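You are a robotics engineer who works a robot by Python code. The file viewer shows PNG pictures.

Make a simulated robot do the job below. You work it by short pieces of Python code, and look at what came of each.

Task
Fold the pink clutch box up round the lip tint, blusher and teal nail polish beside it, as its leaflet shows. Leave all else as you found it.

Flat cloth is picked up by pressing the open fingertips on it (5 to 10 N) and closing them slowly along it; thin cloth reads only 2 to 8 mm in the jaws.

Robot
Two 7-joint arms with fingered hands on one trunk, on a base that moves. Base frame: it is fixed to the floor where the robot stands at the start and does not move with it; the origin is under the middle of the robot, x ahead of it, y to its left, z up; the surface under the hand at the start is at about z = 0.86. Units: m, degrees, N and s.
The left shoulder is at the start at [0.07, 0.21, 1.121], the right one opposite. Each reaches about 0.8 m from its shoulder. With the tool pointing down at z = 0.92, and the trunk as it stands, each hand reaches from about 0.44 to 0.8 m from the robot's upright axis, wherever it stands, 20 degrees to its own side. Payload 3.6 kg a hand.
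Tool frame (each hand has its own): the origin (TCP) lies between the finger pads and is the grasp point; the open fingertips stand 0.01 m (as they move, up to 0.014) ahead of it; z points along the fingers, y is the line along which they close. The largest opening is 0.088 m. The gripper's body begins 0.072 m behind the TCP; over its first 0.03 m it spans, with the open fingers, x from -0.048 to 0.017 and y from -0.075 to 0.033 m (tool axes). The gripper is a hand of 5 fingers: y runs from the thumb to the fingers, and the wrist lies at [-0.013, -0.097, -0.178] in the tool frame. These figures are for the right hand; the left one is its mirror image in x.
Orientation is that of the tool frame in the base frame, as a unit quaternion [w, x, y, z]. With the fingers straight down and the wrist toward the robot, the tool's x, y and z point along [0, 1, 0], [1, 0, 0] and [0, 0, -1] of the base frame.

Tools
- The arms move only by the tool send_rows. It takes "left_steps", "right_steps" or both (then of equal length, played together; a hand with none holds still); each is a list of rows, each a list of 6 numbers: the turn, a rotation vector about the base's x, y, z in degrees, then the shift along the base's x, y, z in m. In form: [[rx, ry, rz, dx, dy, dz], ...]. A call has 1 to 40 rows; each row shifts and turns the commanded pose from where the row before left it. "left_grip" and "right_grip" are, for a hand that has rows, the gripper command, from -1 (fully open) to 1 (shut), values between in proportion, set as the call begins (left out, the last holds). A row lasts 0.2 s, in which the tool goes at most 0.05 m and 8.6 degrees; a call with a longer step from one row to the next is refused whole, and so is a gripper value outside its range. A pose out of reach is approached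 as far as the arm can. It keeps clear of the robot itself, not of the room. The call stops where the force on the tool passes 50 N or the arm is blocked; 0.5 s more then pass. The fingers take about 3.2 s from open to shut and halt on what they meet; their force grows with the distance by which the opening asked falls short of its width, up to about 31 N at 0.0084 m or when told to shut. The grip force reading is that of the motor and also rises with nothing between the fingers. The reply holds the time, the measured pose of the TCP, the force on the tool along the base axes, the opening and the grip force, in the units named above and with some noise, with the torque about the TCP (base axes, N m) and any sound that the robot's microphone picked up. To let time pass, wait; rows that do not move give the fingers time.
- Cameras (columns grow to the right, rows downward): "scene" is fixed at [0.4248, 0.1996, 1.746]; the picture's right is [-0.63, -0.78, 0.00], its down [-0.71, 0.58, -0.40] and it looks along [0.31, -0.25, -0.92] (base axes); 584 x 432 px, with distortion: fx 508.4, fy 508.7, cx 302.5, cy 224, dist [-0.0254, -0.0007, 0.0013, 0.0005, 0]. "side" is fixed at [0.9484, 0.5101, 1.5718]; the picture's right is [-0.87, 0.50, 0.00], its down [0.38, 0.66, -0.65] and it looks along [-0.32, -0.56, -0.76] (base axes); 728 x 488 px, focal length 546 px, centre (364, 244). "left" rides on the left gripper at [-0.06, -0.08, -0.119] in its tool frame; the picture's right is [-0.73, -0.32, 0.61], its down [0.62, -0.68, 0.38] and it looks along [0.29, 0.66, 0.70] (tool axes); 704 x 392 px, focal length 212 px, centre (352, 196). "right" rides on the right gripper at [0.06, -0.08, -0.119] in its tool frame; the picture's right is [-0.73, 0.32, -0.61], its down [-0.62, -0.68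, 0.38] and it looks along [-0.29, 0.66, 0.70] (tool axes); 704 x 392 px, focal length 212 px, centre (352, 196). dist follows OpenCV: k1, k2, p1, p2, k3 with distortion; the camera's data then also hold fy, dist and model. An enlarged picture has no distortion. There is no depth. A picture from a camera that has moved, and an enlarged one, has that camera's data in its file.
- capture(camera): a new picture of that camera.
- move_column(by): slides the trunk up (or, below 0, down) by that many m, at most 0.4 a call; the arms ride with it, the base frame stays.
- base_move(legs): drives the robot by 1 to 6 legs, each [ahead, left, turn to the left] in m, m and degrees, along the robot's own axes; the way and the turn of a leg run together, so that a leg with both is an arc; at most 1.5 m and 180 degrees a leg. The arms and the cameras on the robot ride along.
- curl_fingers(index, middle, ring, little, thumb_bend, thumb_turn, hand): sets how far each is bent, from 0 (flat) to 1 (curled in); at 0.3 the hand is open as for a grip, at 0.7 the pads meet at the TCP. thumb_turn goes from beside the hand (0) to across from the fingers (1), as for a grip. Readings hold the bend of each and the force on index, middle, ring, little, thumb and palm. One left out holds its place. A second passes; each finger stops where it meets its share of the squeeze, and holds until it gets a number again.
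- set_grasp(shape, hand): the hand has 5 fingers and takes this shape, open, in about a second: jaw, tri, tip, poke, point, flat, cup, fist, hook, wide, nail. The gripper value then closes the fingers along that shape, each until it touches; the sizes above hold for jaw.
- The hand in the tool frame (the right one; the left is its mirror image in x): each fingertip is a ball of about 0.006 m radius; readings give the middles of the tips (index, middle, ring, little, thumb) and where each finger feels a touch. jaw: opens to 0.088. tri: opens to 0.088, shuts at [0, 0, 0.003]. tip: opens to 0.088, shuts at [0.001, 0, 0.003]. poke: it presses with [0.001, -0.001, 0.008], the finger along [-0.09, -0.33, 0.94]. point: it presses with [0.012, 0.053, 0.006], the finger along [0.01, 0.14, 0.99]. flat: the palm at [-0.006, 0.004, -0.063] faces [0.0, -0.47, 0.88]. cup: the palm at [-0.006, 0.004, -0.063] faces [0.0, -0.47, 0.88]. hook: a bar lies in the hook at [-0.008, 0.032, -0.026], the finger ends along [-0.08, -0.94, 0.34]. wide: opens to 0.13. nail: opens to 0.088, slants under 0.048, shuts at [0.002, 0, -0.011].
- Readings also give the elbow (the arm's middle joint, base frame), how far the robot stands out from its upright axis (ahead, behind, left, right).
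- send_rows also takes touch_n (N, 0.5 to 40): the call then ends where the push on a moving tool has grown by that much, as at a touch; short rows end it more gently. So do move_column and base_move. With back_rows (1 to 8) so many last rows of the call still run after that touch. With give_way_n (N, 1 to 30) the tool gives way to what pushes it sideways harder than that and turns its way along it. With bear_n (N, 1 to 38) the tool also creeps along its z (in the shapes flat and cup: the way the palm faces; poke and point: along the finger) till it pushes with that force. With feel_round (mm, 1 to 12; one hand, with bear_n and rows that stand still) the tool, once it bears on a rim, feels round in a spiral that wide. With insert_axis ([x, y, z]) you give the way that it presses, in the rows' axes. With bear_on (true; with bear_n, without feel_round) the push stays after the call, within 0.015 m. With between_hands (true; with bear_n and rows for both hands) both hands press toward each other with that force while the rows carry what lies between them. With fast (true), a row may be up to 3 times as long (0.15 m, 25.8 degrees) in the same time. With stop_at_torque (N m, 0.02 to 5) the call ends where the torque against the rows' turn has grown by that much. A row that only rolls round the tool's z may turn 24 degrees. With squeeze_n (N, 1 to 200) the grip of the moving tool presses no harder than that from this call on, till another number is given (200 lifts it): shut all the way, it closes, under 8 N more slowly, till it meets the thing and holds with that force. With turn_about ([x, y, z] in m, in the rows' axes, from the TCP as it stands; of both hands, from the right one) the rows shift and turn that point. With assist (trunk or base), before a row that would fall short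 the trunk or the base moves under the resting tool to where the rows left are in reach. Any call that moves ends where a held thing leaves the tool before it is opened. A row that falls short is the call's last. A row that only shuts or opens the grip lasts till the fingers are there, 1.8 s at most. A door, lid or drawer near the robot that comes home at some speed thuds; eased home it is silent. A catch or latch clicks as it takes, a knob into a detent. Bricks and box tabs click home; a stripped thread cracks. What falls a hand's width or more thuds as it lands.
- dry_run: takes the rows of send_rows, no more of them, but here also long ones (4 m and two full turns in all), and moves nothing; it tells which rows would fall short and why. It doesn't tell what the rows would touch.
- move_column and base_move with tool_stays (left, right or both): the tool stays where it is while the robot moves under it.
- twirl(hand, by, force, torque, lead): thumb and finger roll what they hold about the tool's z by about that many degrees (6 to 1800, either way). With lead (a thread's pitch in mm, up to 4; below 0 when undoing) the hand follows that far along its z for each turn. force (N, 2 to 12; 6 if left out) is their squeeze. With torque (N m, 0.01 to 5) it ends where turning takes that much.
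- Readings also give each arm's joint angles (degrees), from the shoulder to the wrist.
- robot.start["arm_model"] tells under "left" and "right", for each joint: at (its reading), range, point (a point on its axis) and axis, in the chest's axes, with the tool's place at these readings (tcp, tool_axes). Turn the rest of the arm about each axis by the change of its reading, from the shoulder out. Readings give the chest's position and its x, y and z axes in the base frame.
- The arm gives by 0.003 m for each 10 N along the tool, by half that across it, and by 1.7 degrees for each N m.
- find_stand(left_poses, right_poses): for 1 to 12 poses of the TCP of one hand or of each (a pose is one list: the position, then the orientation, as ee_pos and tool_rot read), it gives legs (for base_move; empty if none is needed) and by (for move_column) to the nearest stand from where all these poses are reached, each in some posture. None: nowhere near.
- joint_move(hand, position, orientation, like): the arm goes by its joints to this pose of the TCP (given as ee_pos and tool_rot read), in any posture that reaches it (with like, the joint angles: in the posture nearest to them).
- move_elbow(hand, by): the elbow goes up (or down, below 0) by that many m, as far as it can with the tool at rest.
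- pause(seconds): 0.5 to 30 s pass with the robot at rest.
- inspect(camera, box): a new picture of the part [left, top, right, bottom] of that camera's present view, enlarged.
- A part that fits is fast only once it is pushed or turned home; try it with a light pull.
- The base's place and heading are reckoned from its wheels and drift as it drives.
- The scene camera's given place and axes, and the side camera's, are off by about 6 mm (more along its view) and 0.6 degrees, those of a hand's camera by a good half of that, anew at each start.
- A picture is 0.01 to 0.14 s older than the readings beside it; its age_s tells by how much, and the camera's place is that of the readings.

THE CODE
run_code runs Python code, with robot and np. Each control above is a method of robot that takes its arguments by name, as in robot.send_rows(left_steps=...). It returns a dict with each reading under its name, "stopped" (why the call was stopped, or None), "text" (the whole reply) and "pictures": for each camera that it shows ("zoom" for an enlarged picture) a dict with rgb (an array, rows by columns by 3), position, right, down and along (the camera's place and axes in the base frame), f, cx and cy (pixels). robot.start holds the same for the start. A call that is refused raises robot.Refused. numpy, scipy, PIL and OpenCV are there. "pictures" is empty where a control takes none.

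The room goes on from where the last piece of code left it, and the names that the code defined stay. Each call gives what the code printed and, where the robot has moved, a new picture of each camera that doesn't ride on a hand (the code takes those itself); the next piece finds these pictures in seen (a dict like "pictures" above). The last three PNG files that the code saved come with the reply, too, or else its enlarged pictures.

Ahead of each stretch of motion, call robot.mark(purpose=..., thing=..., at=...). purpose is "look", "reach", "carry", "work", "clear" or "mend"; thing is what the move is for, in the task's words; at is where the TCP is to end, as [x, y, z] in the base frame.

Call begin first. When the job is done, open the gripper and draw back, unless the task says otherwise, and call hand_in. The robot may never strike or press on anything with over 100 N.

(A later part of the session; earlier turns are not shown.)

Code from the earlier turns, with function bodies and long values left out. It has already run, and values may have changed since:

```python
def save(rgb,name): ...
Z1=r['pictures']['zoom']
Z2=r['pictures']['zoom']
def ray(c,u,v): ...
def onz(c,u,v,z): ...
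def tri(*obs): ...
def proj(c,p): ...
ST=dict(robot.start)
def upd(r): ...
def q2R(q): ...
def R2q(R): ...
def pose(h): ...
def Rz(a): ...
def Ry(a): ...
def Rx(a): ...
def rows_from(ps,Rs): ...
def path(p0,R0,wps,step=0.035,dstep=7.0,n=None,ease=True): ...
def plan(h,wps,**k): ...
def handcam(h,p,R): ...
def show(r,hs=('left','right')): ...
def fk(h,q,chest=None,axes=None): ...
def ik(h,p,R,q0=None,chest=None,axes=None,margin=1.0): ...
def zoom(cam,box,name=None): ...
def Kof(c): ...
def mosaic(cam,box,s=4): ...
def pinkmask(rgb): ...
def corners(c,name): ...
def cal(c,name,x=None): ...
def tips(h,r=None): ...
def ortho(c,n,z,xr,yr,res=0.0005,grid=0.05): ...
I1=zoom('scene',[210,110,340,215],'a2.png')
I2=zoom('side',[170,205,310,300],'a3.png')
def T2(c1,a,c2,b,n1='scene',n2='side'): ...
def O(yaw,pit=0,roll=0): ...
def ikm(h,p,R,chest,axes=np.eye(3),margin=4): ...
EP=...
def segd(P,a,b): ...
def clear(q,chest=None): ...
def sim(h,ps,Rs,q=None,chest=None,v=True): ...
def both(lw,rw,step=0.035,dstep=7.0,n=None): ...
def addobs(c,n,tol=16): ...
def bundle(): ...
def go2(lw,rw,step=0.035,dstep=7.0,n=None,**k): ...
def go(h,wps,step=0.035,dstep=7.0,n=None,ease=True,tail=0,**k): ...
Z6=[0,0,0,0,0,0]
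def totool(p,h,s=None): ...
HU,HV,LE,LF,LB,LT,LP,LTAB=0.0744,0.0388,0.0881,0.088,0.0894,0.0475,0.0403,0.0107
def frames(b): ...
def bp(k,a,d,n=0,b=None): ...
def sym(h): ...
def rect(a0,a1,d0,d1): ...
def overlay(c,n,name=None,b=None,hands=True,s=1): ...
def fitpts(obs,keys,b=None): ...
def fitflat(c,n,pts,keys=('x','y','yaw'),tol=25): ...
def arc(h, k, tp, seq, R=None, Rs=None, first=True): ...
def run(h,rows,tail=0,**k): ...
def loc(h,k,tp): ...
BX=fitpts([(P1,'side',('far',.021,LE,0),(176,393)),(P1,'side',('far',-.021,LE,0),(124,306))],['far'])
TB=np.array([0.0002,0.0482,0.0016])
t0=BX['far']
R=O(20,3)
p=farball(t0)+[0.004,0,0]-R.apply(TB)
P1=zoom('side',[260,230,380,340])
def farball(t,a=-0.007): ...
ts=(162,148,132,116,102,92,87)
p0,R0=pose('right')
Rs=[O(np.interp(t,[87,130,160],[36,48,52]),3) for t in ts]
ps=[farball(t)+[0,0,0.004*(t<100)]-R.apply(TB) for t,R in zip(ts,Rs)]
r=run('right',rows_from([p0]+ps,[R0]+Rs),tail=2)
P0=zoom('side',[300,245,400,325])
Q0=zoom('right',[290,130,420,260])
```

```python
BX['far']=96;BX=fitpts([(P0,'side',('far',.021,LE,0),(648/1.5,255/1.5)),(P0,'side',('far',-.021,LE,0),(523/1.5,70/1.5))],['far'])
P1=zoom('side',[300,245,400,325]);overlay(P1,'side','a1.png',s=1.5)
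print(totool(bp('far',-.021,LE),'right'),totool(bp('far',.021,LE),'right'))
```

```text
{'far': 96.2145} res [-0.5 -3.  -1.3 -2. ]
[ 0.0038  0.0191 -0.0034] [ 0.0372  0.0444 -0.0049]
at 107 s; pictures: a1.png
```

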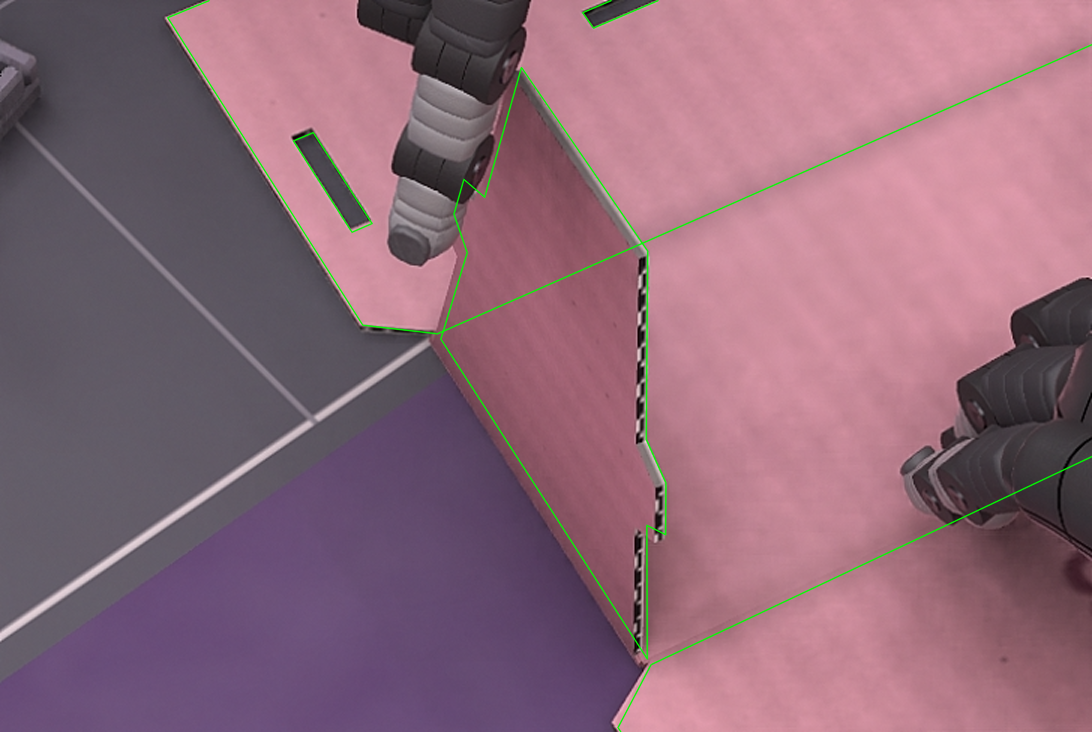

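```python
robot.mark(purpose='mend',thing='far end panel of the pink clutch box',at=[0.70,0.047,0.944])
R=O(32,3)
def inb(t,d=0.078,n=0.007): return bp('far',-0.005,d,n,dict(BX,far=t))-R.apply(TB)
p0,R0=pose('right')
ps=[p0+[0,0,0.014],inb(96,0.099,0.002),inb(96,0.094,0.012),inb(96,0.079,0.012),inb(92),inb(85),inb(80),inb(80),inb(88),inb(98)]
r=run('right',rows_from([p0]+ps,[R0]+[R]*len(ps)),tail=2);print(loc('right','far',TB))
P1=zoom('side',[300,245,400,325]);overlay(P1,'side','a1.png',dict(BX,far=90),s=1.5)
```

```text
t 110.1 stopped None
right pos [0.6701, 0.053, 0.9433] rot [-0.014, 0.484, 0.875, -0.02] F [0.7, 0.1, 0.1] w 0.0865 gf 0.0 ff [0.0, 0.0, 0.0, 0.0, 0.1, 0.1]
   j [100.0, 26.7, -119.8, 104.2, 58.9, -41.8, 63.5] elbow [0.4987, -0.2502, 1.2531]
   touch None meanF R [-0.29, 0.04, 0.19] L [0.17, 0.08, 11.48]
{'ang': 102.7, 'r': 0.0798, 'a': -0.0029}
at 110 s; pictures: scene, side, a1.png
```

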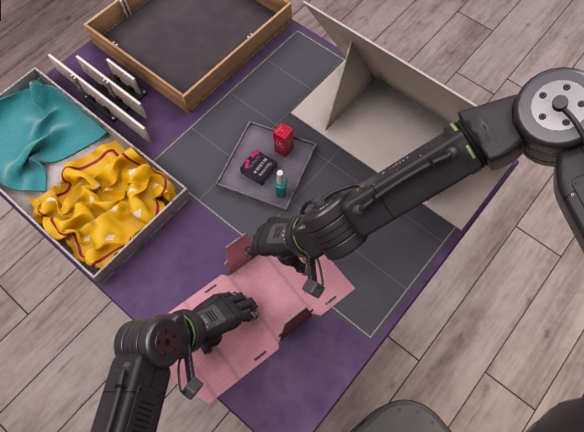

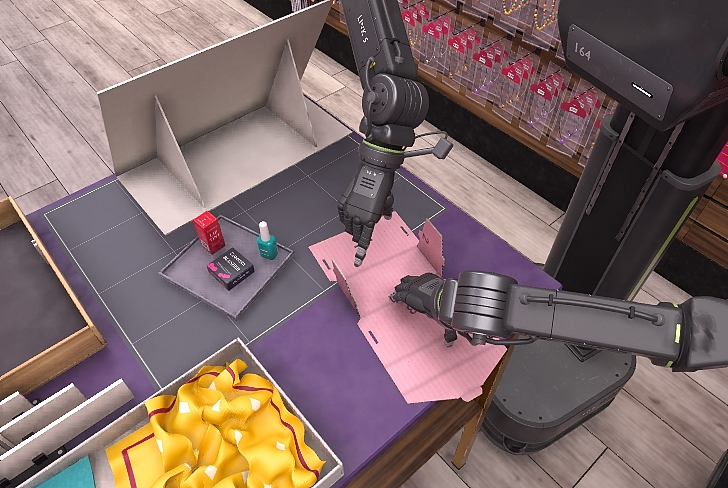

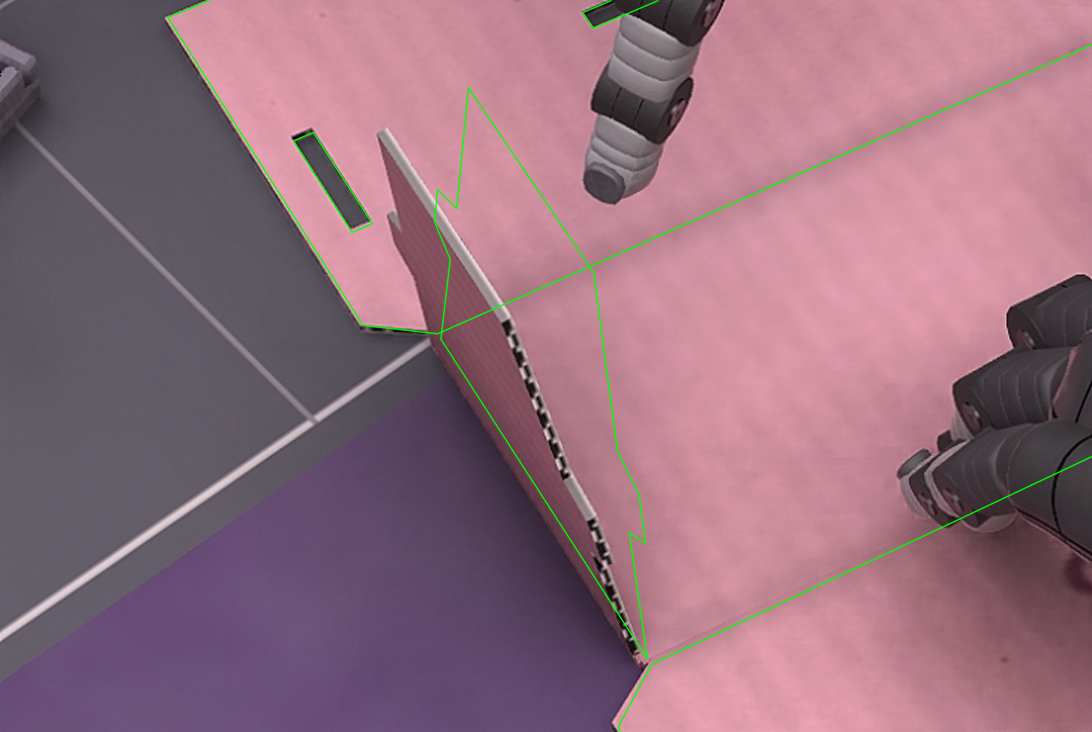

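```python
BX['far']=80;BX=fitpts([(P1,'side',('far',.021,LE,0),(513/1.5,319/1.5)),(P1,'side',('far',-.021,LE,0),(387/1.5,128/1.5))],['far'])
p0,R0=pose('right')
ps=[inb(92,0.099,0.0),inb(80,0.099,-0.004),inb(80,0.094,-0.012),inb(80,0.085,-0.012),inb(84,0.085,-0.0075),inb(87.5,0.085,-0.0075),inb(89,0.085,-0.0075)]
r=run('right',rows_from([p0]+ps,[R0]+[R]*len(ps)),tail=1);print(loc('right','far',TB))
P1=zoom('side',[300,245,400,325]);overlay(P1,'side','a1.png',dict(BX,far=90),s=1.5)
```

```text
{'far': 80.4509} res [-2.  -3.3 -0.2 -0.7]
t 114.2 stopped None
right pos [0.6961, 0.0494, 0.9503] rot [-0.01, 0.482, 0.876, -0.024] F [0.9, -0.2, -0.1] w 0.0865 gf 0.0 ff [0.0, 0.2, 0.0, 0.1, 0.0, 0.0]
   j [100.8, 24.9, -120.1, 97.9, 65.3, -39.8, 56.5] elbow [0.5062, -0.2421, 1.2584]
   touch None meanF R None L None
{'ang': 84.4, 'r': 0.0851, 'a': -0.0059}
at 114 s; pictures: scene, side, a1.png
```

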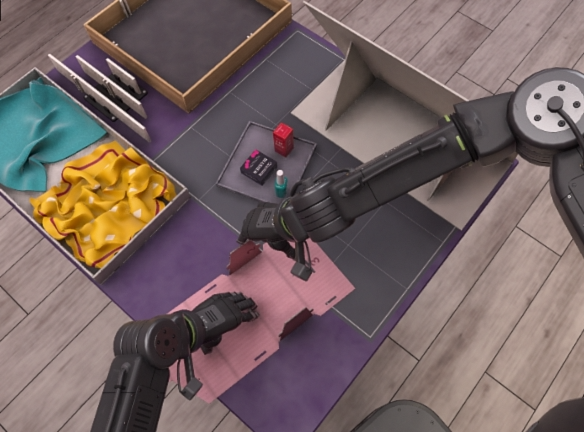

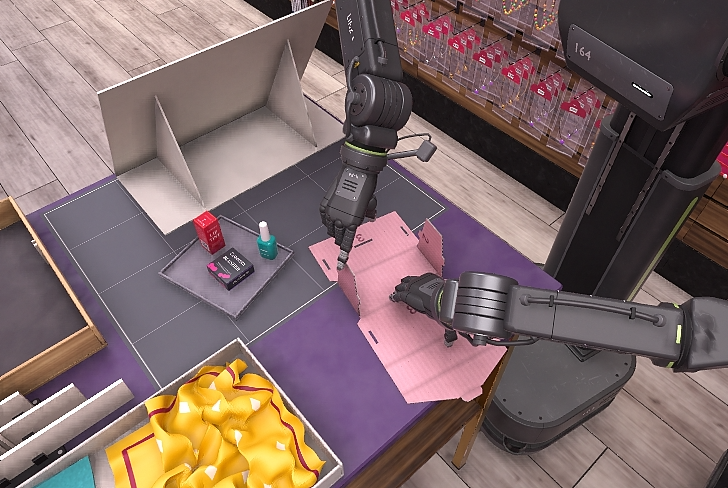

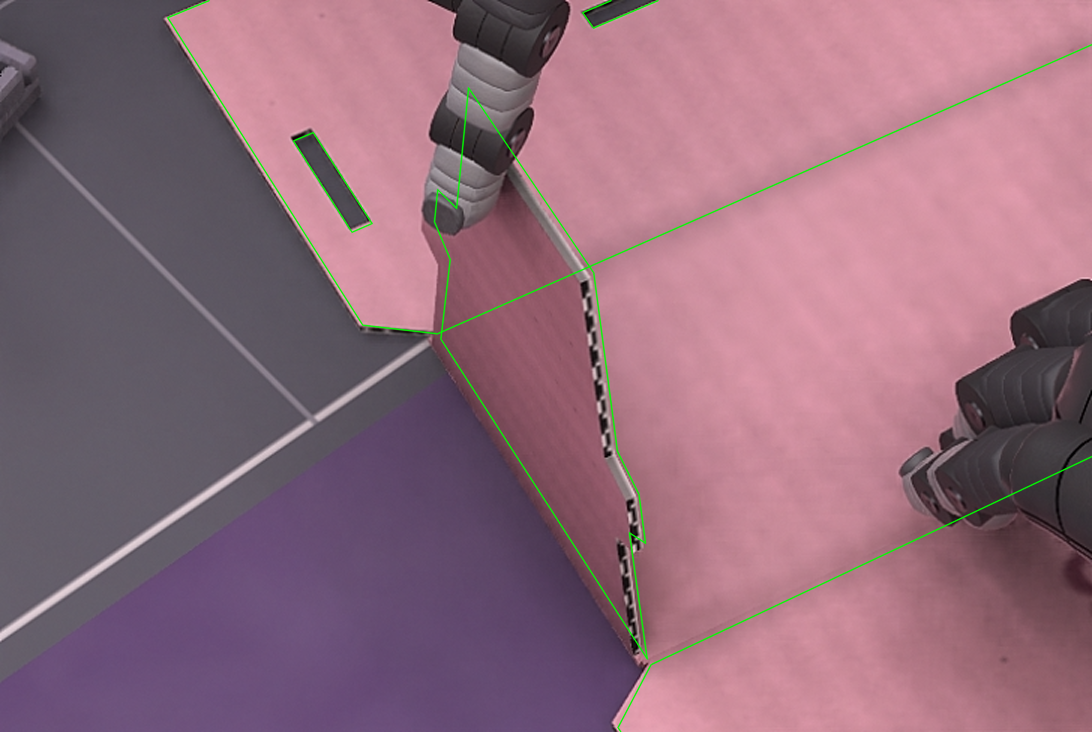

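```python
BX['far']=89.7
g=lambda L:np.array([T2(I1,a,I2,b)[0] for a,b in L])
BL=g([((212,163),(193,310)),((301,215),(327,218)),((237,295),(431,307)),((146,241),(297,406))]);LT_=g([((318,52),(122,74)),((367,80),(195,29)),((334,122),(248,70)),((284,93),(174,120))])
NP=g([((313,261),(482,98)),((316,299),(496,170))]);print(BL.mean(0),LT_.mean(0),NP,g([((150,261),(307,441)),((240,315),(440,342)),((290,170),(221,255)),((338,197),(289,208))])[:,2])
for P in (BL,LT_):
    e=np.roll(P,-1,0)-P;print(np.linalg.norm(e,axis=1),np.degrees(np.arctan2(e[:,1],e[:,0]))%90)
p,R=pose('right');q=None
for t,Rt in [([0.80,-0.06,0.98],O(48)),([0.80,-0.06,0.927],O(48)),([0.64,-0.01,0.96],O(80)),([0.60,0.084,0.925],O(85)),([0.63,0.05,0.98],O(80)),([0.874,-0.125,0.97],O(17)),([0.874,-0.125,0.92],O(17)),([0.66,-0.01,0.96],O(80)),([0.631,0.085,0.917],O(89)),([0.65,0.05,0.98],O(80)),([0.868,-0.058,0.877],O(17)),([0.69,-0.01,0.92],O(80)),([0.672,0.083,0.874],O(89)),([0.66,-0.025,0.86],O(70))]:
    ps,Rs=path(p,R,[(t,Rt)]);q=sim('right',ps,Rs,q);p,R=ps[-1],Rs[-1]
```

```text
[ 0.8682 -0.0581  0.8832] [ 0.874  -0.1261  0.93  ] [[ 0.801  -0.0611  0.9403]
 [ 0.8011 -0.0613  0.9063]] [0.8649 0.8642 0.8649 0.8637]
[0.0516 0.0517 0.052  0.0521] [16.8727 16.5314 17.3572 16.1094]
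[0.0273 0.0273 0.028  0.027 ] [17.0065 17.6445 16.4099 16.1691]
right maxerr 0.0 clear 0.092 q [  90.   32. -103.   67.  108.  -43.  -21.] elbow [ 0.491 -0.274  1.215]
right maxerr 0.0 clear 0.071 q [  84.   30. -103.   63.  108.  -38.  -25.] elbow [ 0.493 -0.265  1.187]
right maxerr 0.0 clear 0.067 q [  89.   44. -103.  100.  107.  -43.  -34.] elbow [ 0.456 -0.327  1.209]
right maxerr 0.0 clear 0.075 q [  87.   31. -108.  102.   96.  -36.  -21.] elbow [ 0.493 -0.268  1.197]
right maxerr 0.0 clear 0.094 q [  92.   36. -104.  102.  102.  -42.  -22.] elbow [ 0.48  -0.293  1.223]
right maxerr 0.0 clear 0.092 q [  89.   24. -107.   46.   99.  -40.    4.] elbow [ 0.507 -0.235  1.208]
right maxerr 0.0 clear 0.083 q [  83.   22. -106.   40.  100.  -36.    0.] elbow [ 0.509 -0.221  1.177]
right maxerr 0.0 clear 0.063 q [  86.   42. -100.   95.  108.  -46.  -38.] elbow [ 0.462 -0.318  1.201]
right maxerr 0.0 clear 0.073 q [  82.   28. -102.   91.  104.  -42.  -36.] elbow [ 0.497 -0.253  1.177]
right maxerr 0.0 clear 0.088 q [  90.   35. -101.   97.  104.  -44.  -26.] elbow [ 0.485 -0.285  1.215]
right maxerr 0.0 clear 0.094 q [  78.   13. -107.   36.   94.  -33.    9.] elbow [ 0.514 -0.176  1.152]
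right maxerr 0.0 clear 0.062 q [ 79.  37. -96.  83. 109. -47. -46.] elbow [ 0.473 -0.296  1.169]
right maxerr 0.0 clear 0.063 q [ 75.  22. -97.  75. 108. -45. -49.] elbow [ 0.499 -0.225  1.139]
right maxerr 0.0 clear 0.05 q [  76.   42. -103.   91.   97.  -33.  -30.] elbow [ 0.455 -0.317  1.154]
at 114 s; pictures: none, as the robot has not moved
```

```python
EA=T2(Z1,(463,251),Z2,(574,-2))[0];EB=T2(Z1,(59,7),Z2,(95,188))[0];print(EA,EB)
EP=np.r_[np.linspace(EA,EB,60),EP[40:]]
SEQ=[([0.80,-0.06,0.98],O(48)),([0.80,-0.06,0.927],O(48)),([0.64,0.01,0.96],O(70)),([0.60,0.084,0.925],O(85)),([0.63,0.05,0.98],O(75)),([0.874,-0.125,0.97],O(17)),([0.874,-0.125,0.92],O(17)),([0.66,0.01,0.96],O(70)),([0.631,0.085,0.917],O(89)),([0.65,0.05,0.98],O(75)),([0.868,-0.058,0.877],O(17)),([0.68,0.01,0.96],O(70)),([0.672,0.083,0.874],O(89)),([0.66,-0.025,0.86],O(60)),([0.66,0.02,0.92],O(60))]
for dy,dz,q3 in((0,0.06,None),(0,0.06,-138),(0.08,0,None),(0.08,0.04,None),(0.12,0.0,None)):
    ch=np.array(ST['chest position'])+[0,dy,dz];p,R=pose('right');q=np.array(ST['right_joint angles'])
    if q3: q=q+[18,-15,-25,0,0,0,0]
    q=ik('right',p,R,q,ch)[0];out=[];q0=q.round()
    for t,Rt in SEQ:
        ps,Rs=path(p,R,[(t,Rt)],0.05,12);c=[];es=[]
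        for a,b in zip(ps,Rs): q,e=ik('right',a,b,q,ch);c.append(clear(q,ch));es.append(e)
        out.append('%d%s'%(min(c)*1000,'!%d'%max(es) if max(es)>0.5 else ''));p,R=ps[-1],Rs[-1]
    print(dy,dz,q0,out)
R5=robot.capture(camera='right')['pictures']['right'];save(R5['rgb'],'a1.png')
P2=zoom('side',[440,330,660,480],'a2.png')
```

```text
[ 0.5326 -0.3173  1.1223] [ 0.9447 -0.235   1.125 ]
0 0.06 [  93.   23. -121.   93.   57.  -36.   60.] ['111', '90', '90', '109', '119', '101', '99', '90', '107', '112', '113!4', '89!4', '92', '60', '60']
0 0.06 [ 101.   17. -135.   93.   57.  -27.   71.] ['118', '97', '97', '128', '139', '101', '99', '98', '124', '125', '127!4', '99!4', '101', '58', '58']
0.08 0 [ 103.   37. -124.  102.   68.  -35.   46.] ['116', '103', '99', '109', '125', '101', '100', '97', '108', '122', '121', '107', '108', '81', '81']
0.08 0.04 [  98.   35. -125.   99.   62.  -32.   50.] ['126', '113', '109', '119', '138', '101', '100!0', '103!0', '116', '133', '128', '114', '116', '86', '86']
0.12 0.0 [ 104.   42. -125.  102.   72.  -33.   39.] ['132', '122', '113', '124', '145', '101', '100', '103', '122', '144', '134', '121', '122', '102', '102']
at 117 s; pictures: a1.png, a2.png
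```

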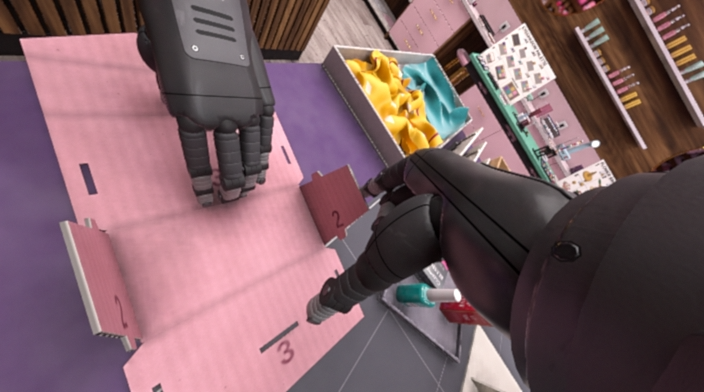

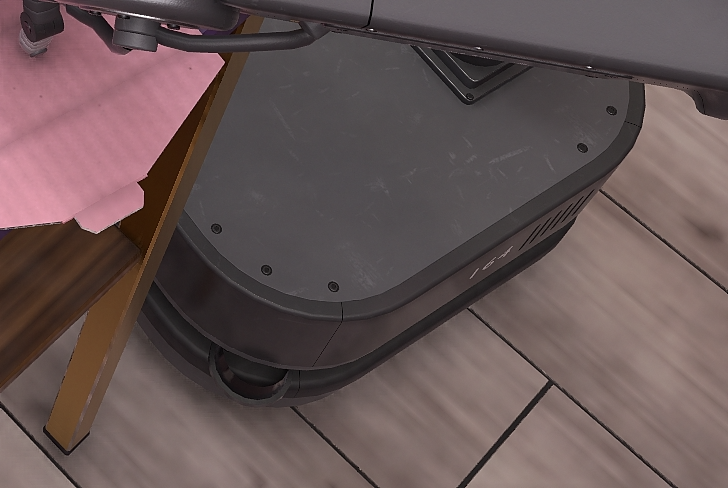

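```python
robot.mark(purpose='reach',thing='lid tongue of the pink clutch box',at=[0.63,0.34,0.83])
pl,Rl=pose('left');pr,Rr=pose('right')
r=upd(robot.send_rows(left_steps=[[0,0,0,0,0,0.012],[0,0,0,0,0.01,0.02],[0,0,0,0,0.01,0.012]],right_steps=[[0,0,0,0.004,0,0.001],[0,0,0,0.001,0,0.014],[0,0,0,0,0,0.008]]));show(r)
r=upd(robot.base_move(legs=[[0,0.12,0]]));show(r);print(r['robot x, y, heading'],r['chest position'])
r=upd(robot.set_grasp(shape='point',hand='left'));show(r);print(r['left_fingertips'],r['left_bend'])
MR=mosaic('right',[0,0,420,392],3);ML=mosaic('left',[250,0,600,392],3);MD=mosaic('side',[285,200,515,412],4);MS=mosaic('scene',[140,205,365,415],4)
overlay(MR,'right','a1.png');overlay(ML,'left','a2.png');overlay(MD,'side','a3.png');
```

```text
t 118.7 stopped None
left pos [0.6441, 0.1982, 0.9078] rot [0.009, 1.0, 0.001, -0.001] F [0.1, -0.5, 0.0] w 0.0858 gf 0.0 ff [0.0, 0.1, 0.1, 0.1, 0.1, 0.1]
   j [60.2, 45.4, -72.2, 93.4, 98.7, -61.2, -52.7] elbow [0.4301, 0.4864, 1.1136]
right pos [0.7024, 0.0524, 0.9719] rot [-0.01, 0.484, 0.875, -0.026] F [0.2, -0.1, 0.2] w 0.0865 gf 0.0 ff [0.0, 0.0, 0.0, 0.0, 0.1, 0.1]
   j [103.1, 25.3, -118.7, 98.2, 69.5, -41.2, 53.6] elbow [0.5041, -0.243, 1.2738]
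t 120.4 stopped None
left pos [0.6434, 0.3196, 0.9085] rot [0.01, 1.0, 0.002, -0.001] F [0.6, 0.0, 0.1] w 0.0858 gf 0.1 ff [0.0, 0.0, 0.0, 0.0, 0.0, 0.1]
   j [60.2, 45.4, -72.2, 93.4, 98.7, -61.2, -52.8] elbow [0.4304, 0.6073, 1.1149]
right pos [0.7025, 0.1727, 0.9722] rot [-0.011, 0.482, 0.876, -0.025] F [-0.1, 0.6, 0.3] w 0.0865 gf 0.1 ff [0.0, 0.0, 0.1, 0.0, 0.0, 0.1]
   j [103.0, 25.5, -118.7, 98.2, 69.5, -41.0, 53.5] elbow [0.498, -0.125, 1.2665]
[0.1491, 0.1948, -0.3] [0.1532, 0.1998, 1.219]
t 122.0 stopped None
left pos [0.6441, 0.3193, 0.908] rot [0.009, 1.0, 0.002, -0.001] F [0.9, -0.4, -0.5] w 0.0 gf 0.1 ff [0.0, 0.0, 0.0, 0.0, 0.0, 0.0]
   j [60.2, 45.4, -72.2, 93.4, 98.7, -61.2, -52.7] elbow [0.4304, 0.6073, 1.1149]
right pos [0.7024, 0.1706, 0.9725] rot [-0.012, 0.482, 0.876, -0.025] F [-0.4, 0.7, -0.6] w 0.0865 gf 0.1 ff [0.0, 0.0, 0.0, 0.0, 0.0, 0.0]
   j [103.0, 25.5, -118.7, 98.2, 69.5, -41.0, 53.5] elbow [0.5008, -0.1226, 1.2708]
[[-0.0126, 0.0526, -0.0018], [0.0074, -0.0071, -0.0438], [0.0204, -0.0079, -0.0497], [0.0317, -0.009, -0.0504], [-0.0168, 0.0277, -0.0225]] [0.28, 0.96, 0.98, 0.95, 0.96, 0.56]
at 122 s; pictures: scene, side, a1.png, a2.png, a3.png
```

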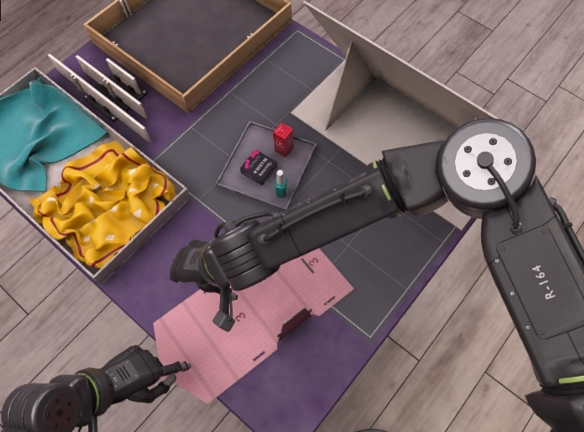

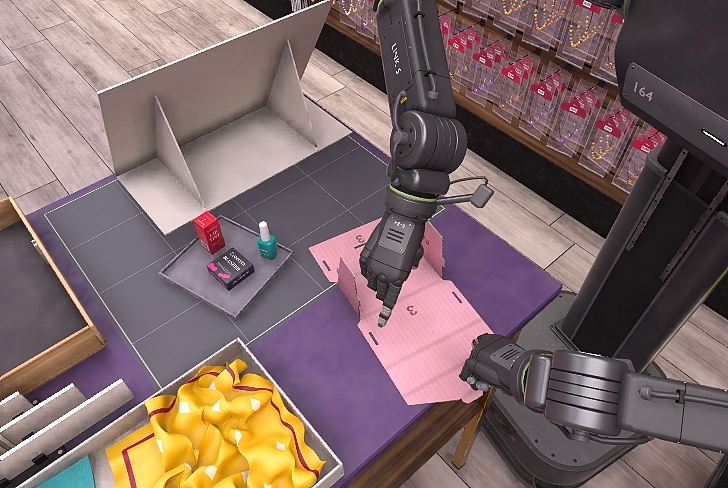

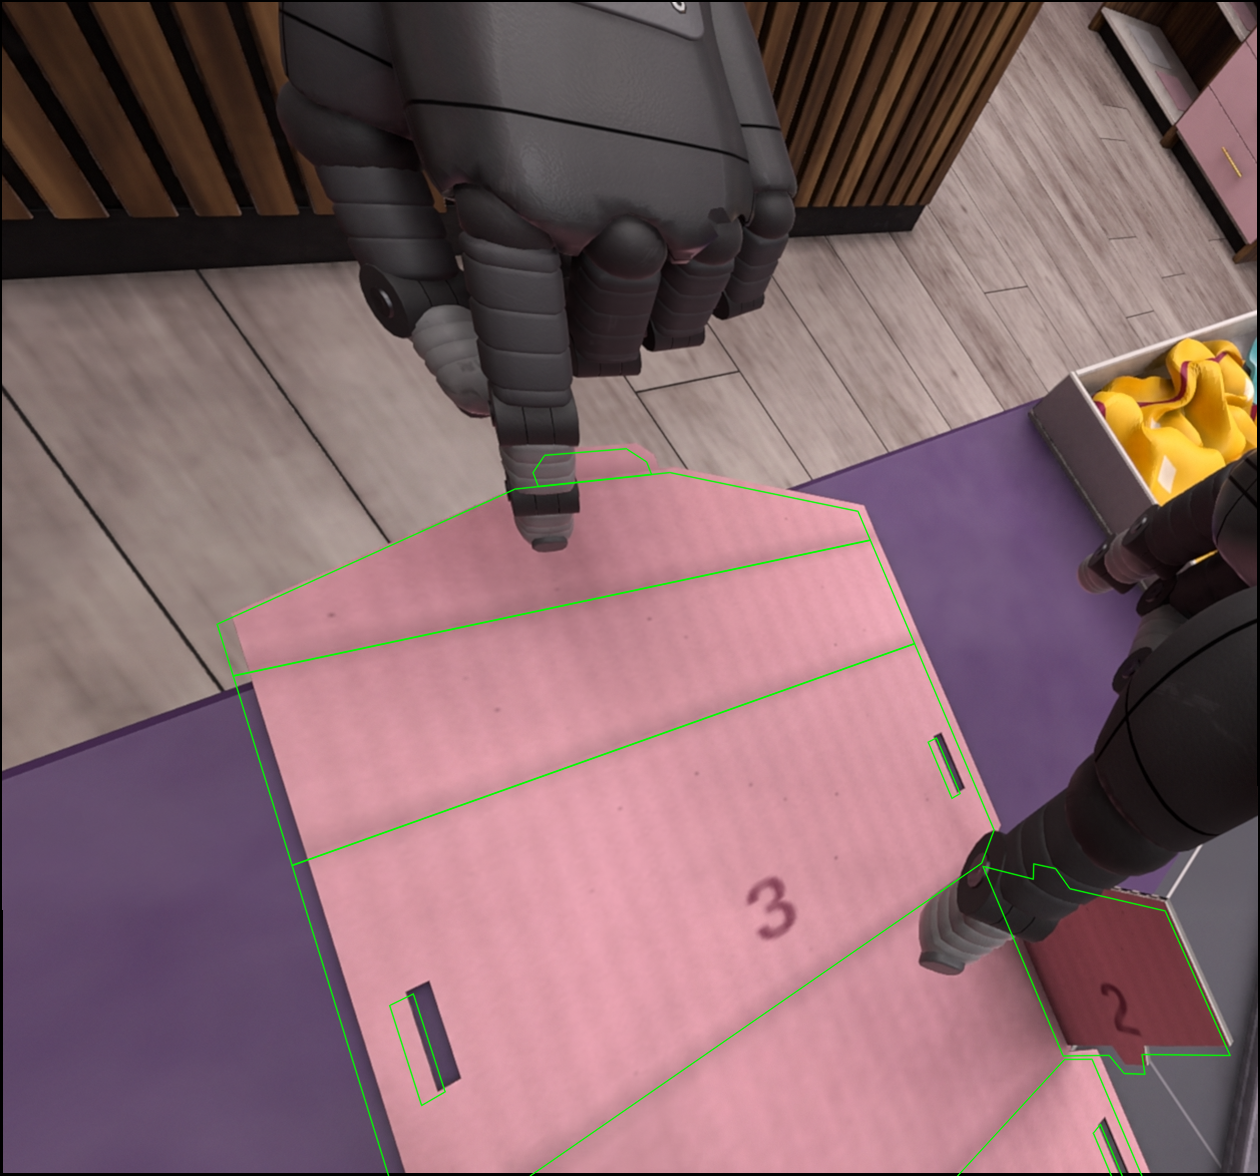

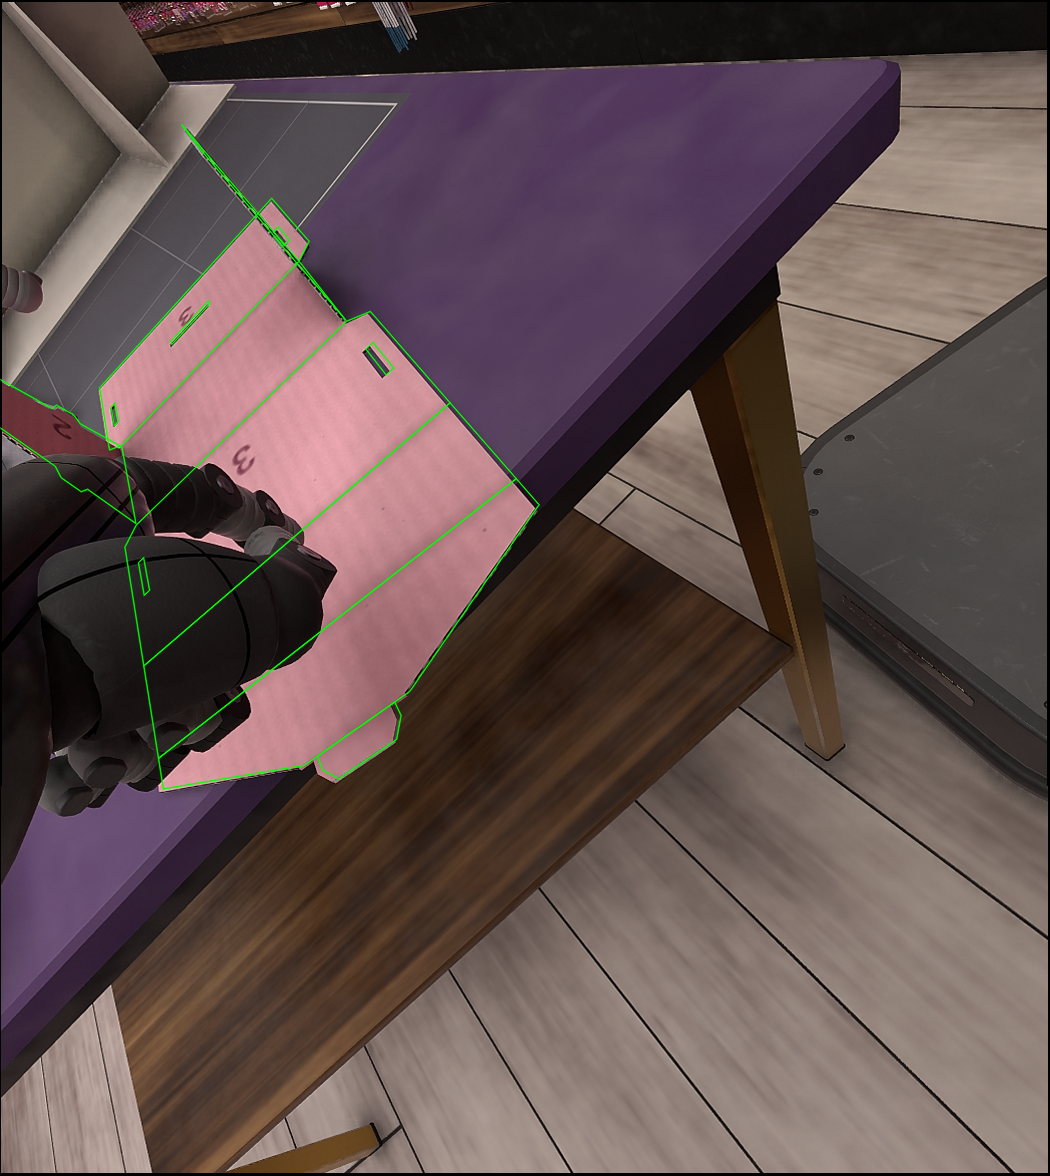

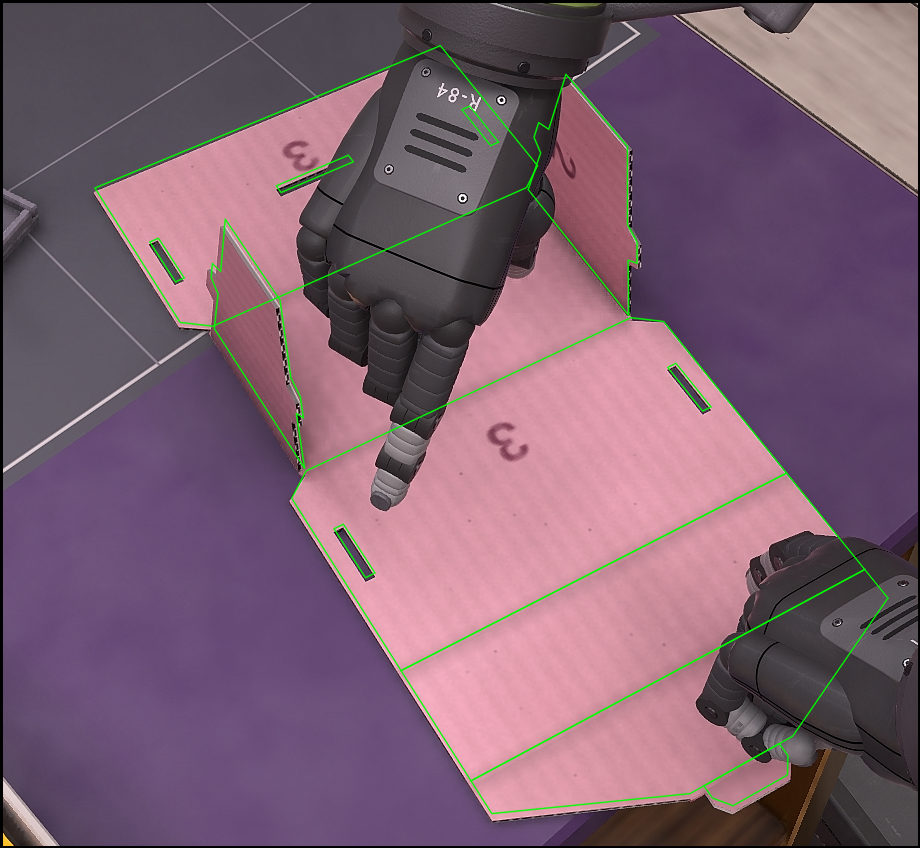

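```python
BX=fitflat(MD,'side',[('front',.085,LF,0),('flap',.085,.0135,0),('back',.085,.008,0),('back',-.085,.008,0),('front',.085,.008,0)],tol=12)
fitflat(MS,'scene',[('front',-.085,LF,0),('flap',.085,.0135,0),('flap',-.085,.0135,0),('back',-.085,.008,0)],tol=12)
bl=fitflat(ML,'left',[('front',-.085,LF,0),('front',.085,LF,0),('flap',.085,.0135,0),('flap',-.085,.0135,0),('back',-.085,.008,0),('front',-.085,.008,0)],keys=('x','y','z','yaw'),tol=14)
br=fitpts([(MR,'right',('flap',-.085,.0135,0),(233,614)),(MR,'right',('flap',.085,.0135,0),(864,506)),(MR,'right',('back',.085,.008,0),(1000,824)),(MR,'right',('back',-.0755,.039,0),(433,1036)),(MR,'right',('back',.0755,.039,0),(949,762))],('x','y','z','yaw'))
TL=np.array([-0.0126,0.0526,-0.0012])
H=bp('tab',0,0);print('hinge',H)
for yaw,pit in((-90,-35),(-80,-40),(-70,-40),(-60,-45)):
    R=O(yaw,pit);p=H+[0,0.024,-0.009]-R.apply(TL);p0,R0=pose('left')
    print(yaw,pit,p);sim('left',*path(p0,R0,[(p+[0,0,0.03],R),(p,R)]))
```

```text
{'x': 0.6552, 'y': 0.0842, 'yaw': -1.0049} res [-1.2 -0.5  0.  -1.8  0.8  0.3  0.8  2.2 -0.5  0.2]
{'x': 0.6553, 'y': 0.0844, 'yaw': -1.0634} res [-0.  -0.1  1.3  0.3  0.3 -0.2 -1.5  0.2]
{'x': 0.6559, 'y': 0.0826, 'z': 0.861, 'yaw': -1.1168} res [-0.7 -2.1 -1.1 -0.3  1.7 -0.1 -0.4  0.6  0.1  0.8 -0.6  0.1]
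{'x': 0.6569, 'y': 0.0838, 'z': 0.8627, 'yaw': -1.179} res [ 0.3  0.8  0.1  0.4 -0.2 -0.6 -0.9 -0.3  1.2 -0.5]
hinge [0.659  0.3002 0.8615]
-90 -35 [0.6716 0.3666 0.8213]
left maxerr 0.0 clear None q [  43.   33.  -53.   46.  133.  -77. -109.] elbow [0.418 0.556 1.032]
-80 -40 [0.6645 0.3653 0.8178]
left maxerr 0.0 clear None q [  33.   37.  -47.   57.  138.  -67. -108.] elbow [0.38  0.577 1.015]
-70 -40 [0.6573 0.3656 0.8178]
left maxerr 0.0 clear None q [  24.   42.  -43.   70.  139.  -52. -105.] elbow [0.341 0.599 1.008]
-60 -45 [0.6517 0.3619 0.8145]
left maxerr 0.0 clear None q [  13.   40.  -34.   77.  142.  -44. -109.] elbow [0.302 0.594 0.986]
at 122 s; pictures: none, as the robot has not moved
```

```python
W=np.array([0.0011,-0.0011,0]);_cal=cal
def cal(c,name,x=None):
    d=_cal(c,name,x)
    if name in('scene','side'): d['position']=d['position']+W
    return d
BX['x']+=W[0];BX['y']+=W[1];BX['yaw']=-1.08;BL+=W;LT_+=W;NP+=W
H=bp('tab',0,0);RL=O(-80,-40);pL=H+[0,0.024,-0.008]-RL.apply(TL)
RR=O(38,2);pR=bp('flap',0.040,0.006,0.010)-RR.apply(TB)
robot.mark(purpose='reach',thing='lid tongue of the pink clutch box',at=list(map(float,pL)))
r=go2([(pL+[-0.005,0.0,0.03],O(-84,-28)),(pL,RL)],[(pR+[0.005,-0.005,0.07],RR),(pR,RR)],step=0.028)
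r=upd(robot.send_rows(right_steps=[Z6]*4,bear_n=10,bear_on=True));show(r)
print(tips('left')[0]-H,tips('right')[0])
P1=zoom('side',[420,350,540,430]);overlay(P1,'side','a1.png');Q1=zoom('right',[200,80,400,230]);overlay(Q1,'right','a2.png');S1=zoom('scene',[125,335,225,409]);overlay(S1,'scene','a3.png');
```

```text
t 124.3 stopped None
left pos [0.667, 0.3639, 0.8179] rot [0.341, 0.936, 0.083, 0.031] F [0.3, 0.3, 0.5] w 0.0806 gf 0.0 ff [0.0, 0.1, 0.0, 0.0, 0.0, 0.0]
   j [33.1, 37.9, -47.7, 58.4, 138.2, -65.7, -107.7] elbow [0.3794, 0.5793, 1.0168]
right pos [0.6619, 0.2358, 0.8738] rot [-0.01, 0.44, 0.898, -0.016] F [0.6, 0.4, 0.4] w 0.0865 gf 0.1 ff [0.1, 0.1, 0.0, 0.0, 0.0, 0.0]
   j [89.8, 15.9, -119.7, 94.7, 49.7, -38.8, 66.8] elbow [0.5191, -0.0724, 1.2009]
t 125.3 stopped None
left pos [0.6655, 0.3631, 0.8193] rot [0.341, 0.936, 0.082, 0.03] F [-0.5, 0.7, 0.8] w 0.0806 gf 0.1 ff [0.0, 0.0, 0.0, 0.0, 0.1, 0.0]
   j [33.3, 37.8, -47.8, 58.2, 138.2, -65.9, -107.6] elbow [0.3773, 0.5782, 1.0158]
right pos [0.662, 0.2354, 0.8679] rot [-0.006, 0.44, 0.898, -0.01] F [-1.6, -1.1, 8.9] w 0.0874 gf 0.0 ff [8.8, 0.0, 0.0, 0.0, 0.2, 0.0]
   j [88.3, 16.0, -119.4, 93.9, 47.6, -38.5, 67.4] elbow [0.5216, -0.0695, 1.195]
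[ 0.0001  0.0224 -0.0082] [0.7003 0.2651 0.8648]
at 125 s; pictures: scene, side, a1.png, a2.png, a3.png
```

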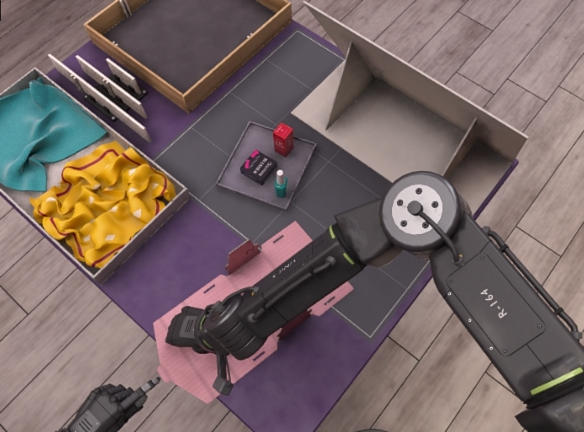

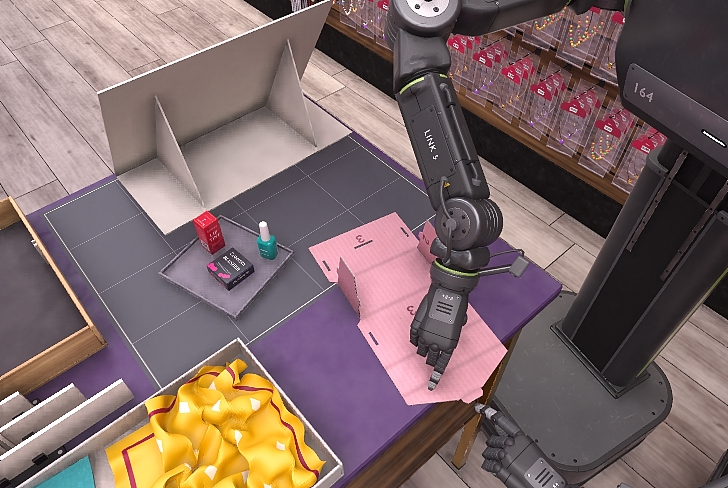

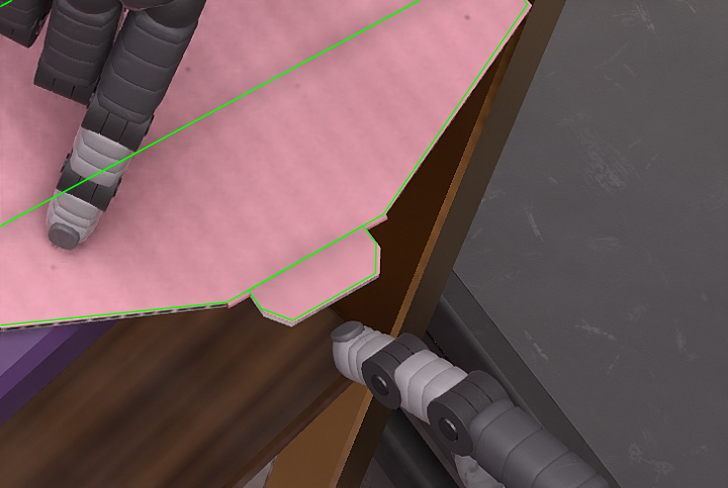

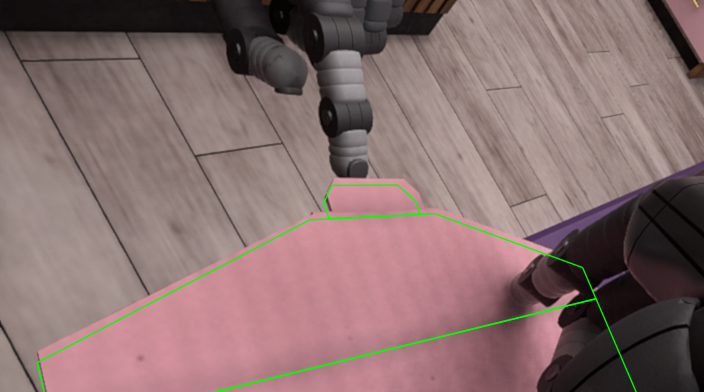

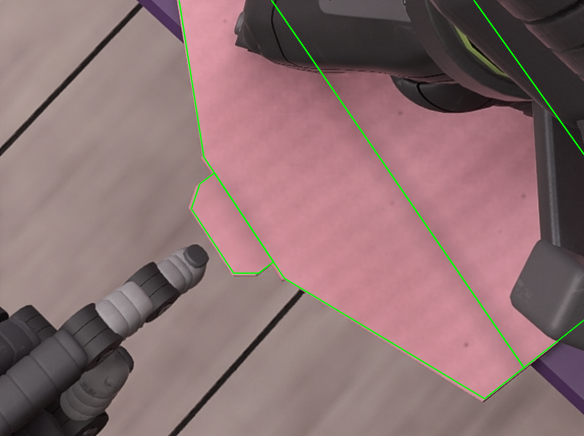

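```python
c,e=tri((cal(P1,'side'),355,350),(cal(S1,'scene'),190,262));H=bp('tab',0,0)+[0,0.0004,0];print(c-H,e)
p0,R0=pose('left');corr=c-(p0+R0.apply(TL));print('corr',corr)
corr=np.clip(corr,-0.002,0.002)*0.7
def tabc(phi,rad=0.0115): return H+np.array([0,rad*np.cos(np.radians(phi)),rad*np.sin(np.radians(phi))])-RL.apply(TL)-corr
robot.mark(purpose='work',thing='lid tongue of the pink clutch box',at=list(map(float,tabc(132))))
ps=[tabc(-27,0.017),tabc(-22,0.012),tabc(0),tabc(25),tabc(50),tabc(75),tabc(98),tabc(115)]
r=run('left',rows_from([p0]+ps,[R0]+[RL]*len(ps)),tail=2);print(tips('left')[0]+corr-H)
P1=zoom('side',[420,350,540,430]);overlay(P1,'side','a1.png',dict(BX,tab=155));Q1=zoom('right',[240,95,360,175]);overlay(Q1,'right','a2.png',dict(BX,tab=155));S1=zoom('scene',[125,335,225,409],'a3.png')
```

```text
[ 0.0009  0.0201 -0.008 ] [0.0006, 0.0006]
corr [ 0.0014 -0.0024 -0.0005]
t 128.1 stopped None
left pos [0.6647, 0.3359, 0.8379] rot [0.342, 0.936, 0.083, 0.031] F [0.0, 0.4, 1.9] w 0.0 gf 0.1 ff [1.3, 0.1, 0.1, 0.0, 0.1, 0.1]
   j [33.2, 38.6, -49.1, 65.1, 137.6, -60.6, -103.6] elbow [0.3788, 0.5821, 1.0171]
   touch [[-0.0115, 0.0549, 0.0009], None, None, None, None] meanF R [-0.09, -3.12, 10.25] L [-0.12, 1.22, 0.74]
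[ 0.001  -0.0097  0.0148]
at 129 s; pictures: scene, side, a1.png, a2.png, a3.png
```

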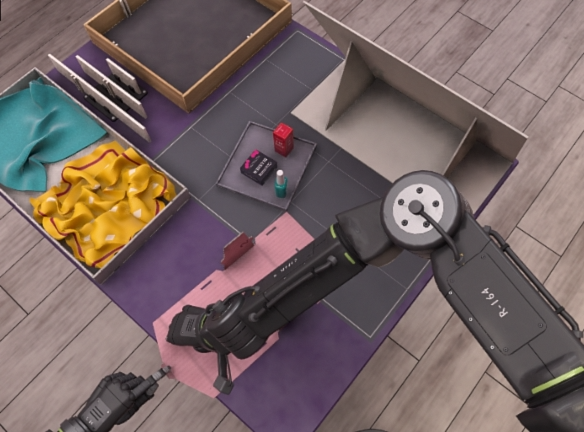

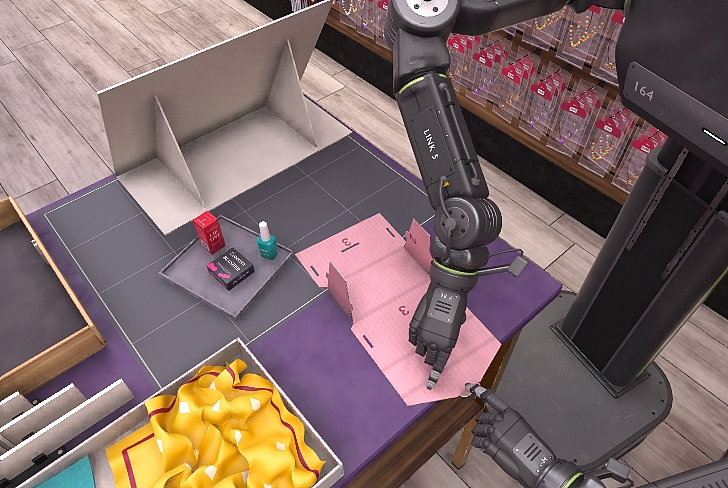

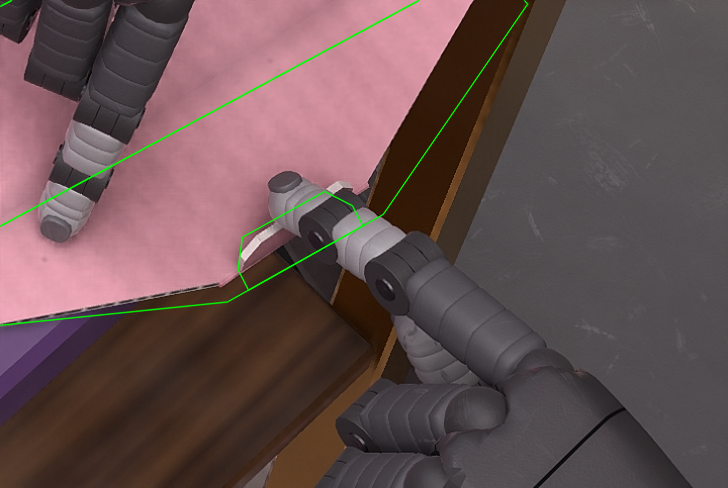

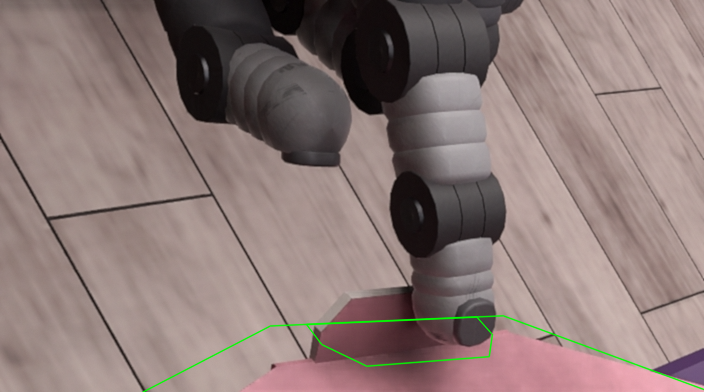

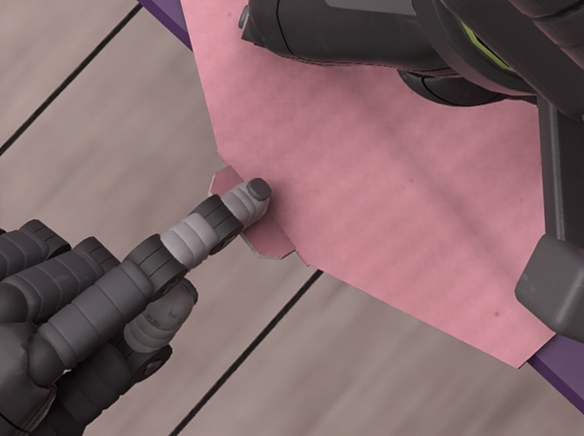

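```python
MD=mosaic('side',[270,190,515,412],4)
BX.update(yaw=5.0,x=BX['x']+0.019,y=BX['y']-0.005)
BX=fitflat(MD,'side',[('front',.085,LF,0),('front',-.085,LF,0),('flap',.085,.0135,0),('flap',-.085,.0135,0),('back',.085,.008,0),('front',.085,.008,0)],tol=22)
BX['tab']=60
BX=fitpts([(Q1,'right',('tab',-.0115,LTAB,0),(349,298)),(S1,'scene',('tab',-.0115,LTAB,0),(262,255)),(S1,'scene',('tab',.0115,LTAB,0),(211,192)),(P1,'side',('tab',.0115,LTAB,0),(255,236))],['tab'])
overlay(MD,'side','a1.png');overlay(P1,'side','a2.png');overlay(Q1,'right','a3.png')
H=bp('tab',0,0);c,e=tri((cal(P1,'side'),290,200),(cal(S1,'scene'),253,197));print(H,c-H,e,tips('left')[0]-H,ST['left_fingertips'],pose('left')[0],ps[-1])
```

```text
{'x': 0.6735, 'y': 0.0791, 'yaw': 3.7767} res [-1.2 -0.3  1.  -0.1  0.3 -0.3 -1.8 -0.   1.2  0.6  0.6  0.4]
{'tab': 73.039} res [ 10.6   4.3   3.2 -12.4   5.7  -9.5  19.5  21.2]
[0.6593 0.2947 0.8615] [ 0.0008 -0.0033  0.0139] [0.0011, 0.0011] [ 0.0011 -0.0035  0.0152] [[-0.0121, 0.0581, -0.0018], [0.008, -0.0061, -0.0485], [0.0209, -0.0078, -0.053], [0.0306, -0.009, -0.0559], [-0.015, 0.0259, -0.0219]] [0.6647 0.3359 0.8379] [0.665  0.3371 0.8376]
at 132 s; pictures: a1.png, a2.png, a3.png
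```

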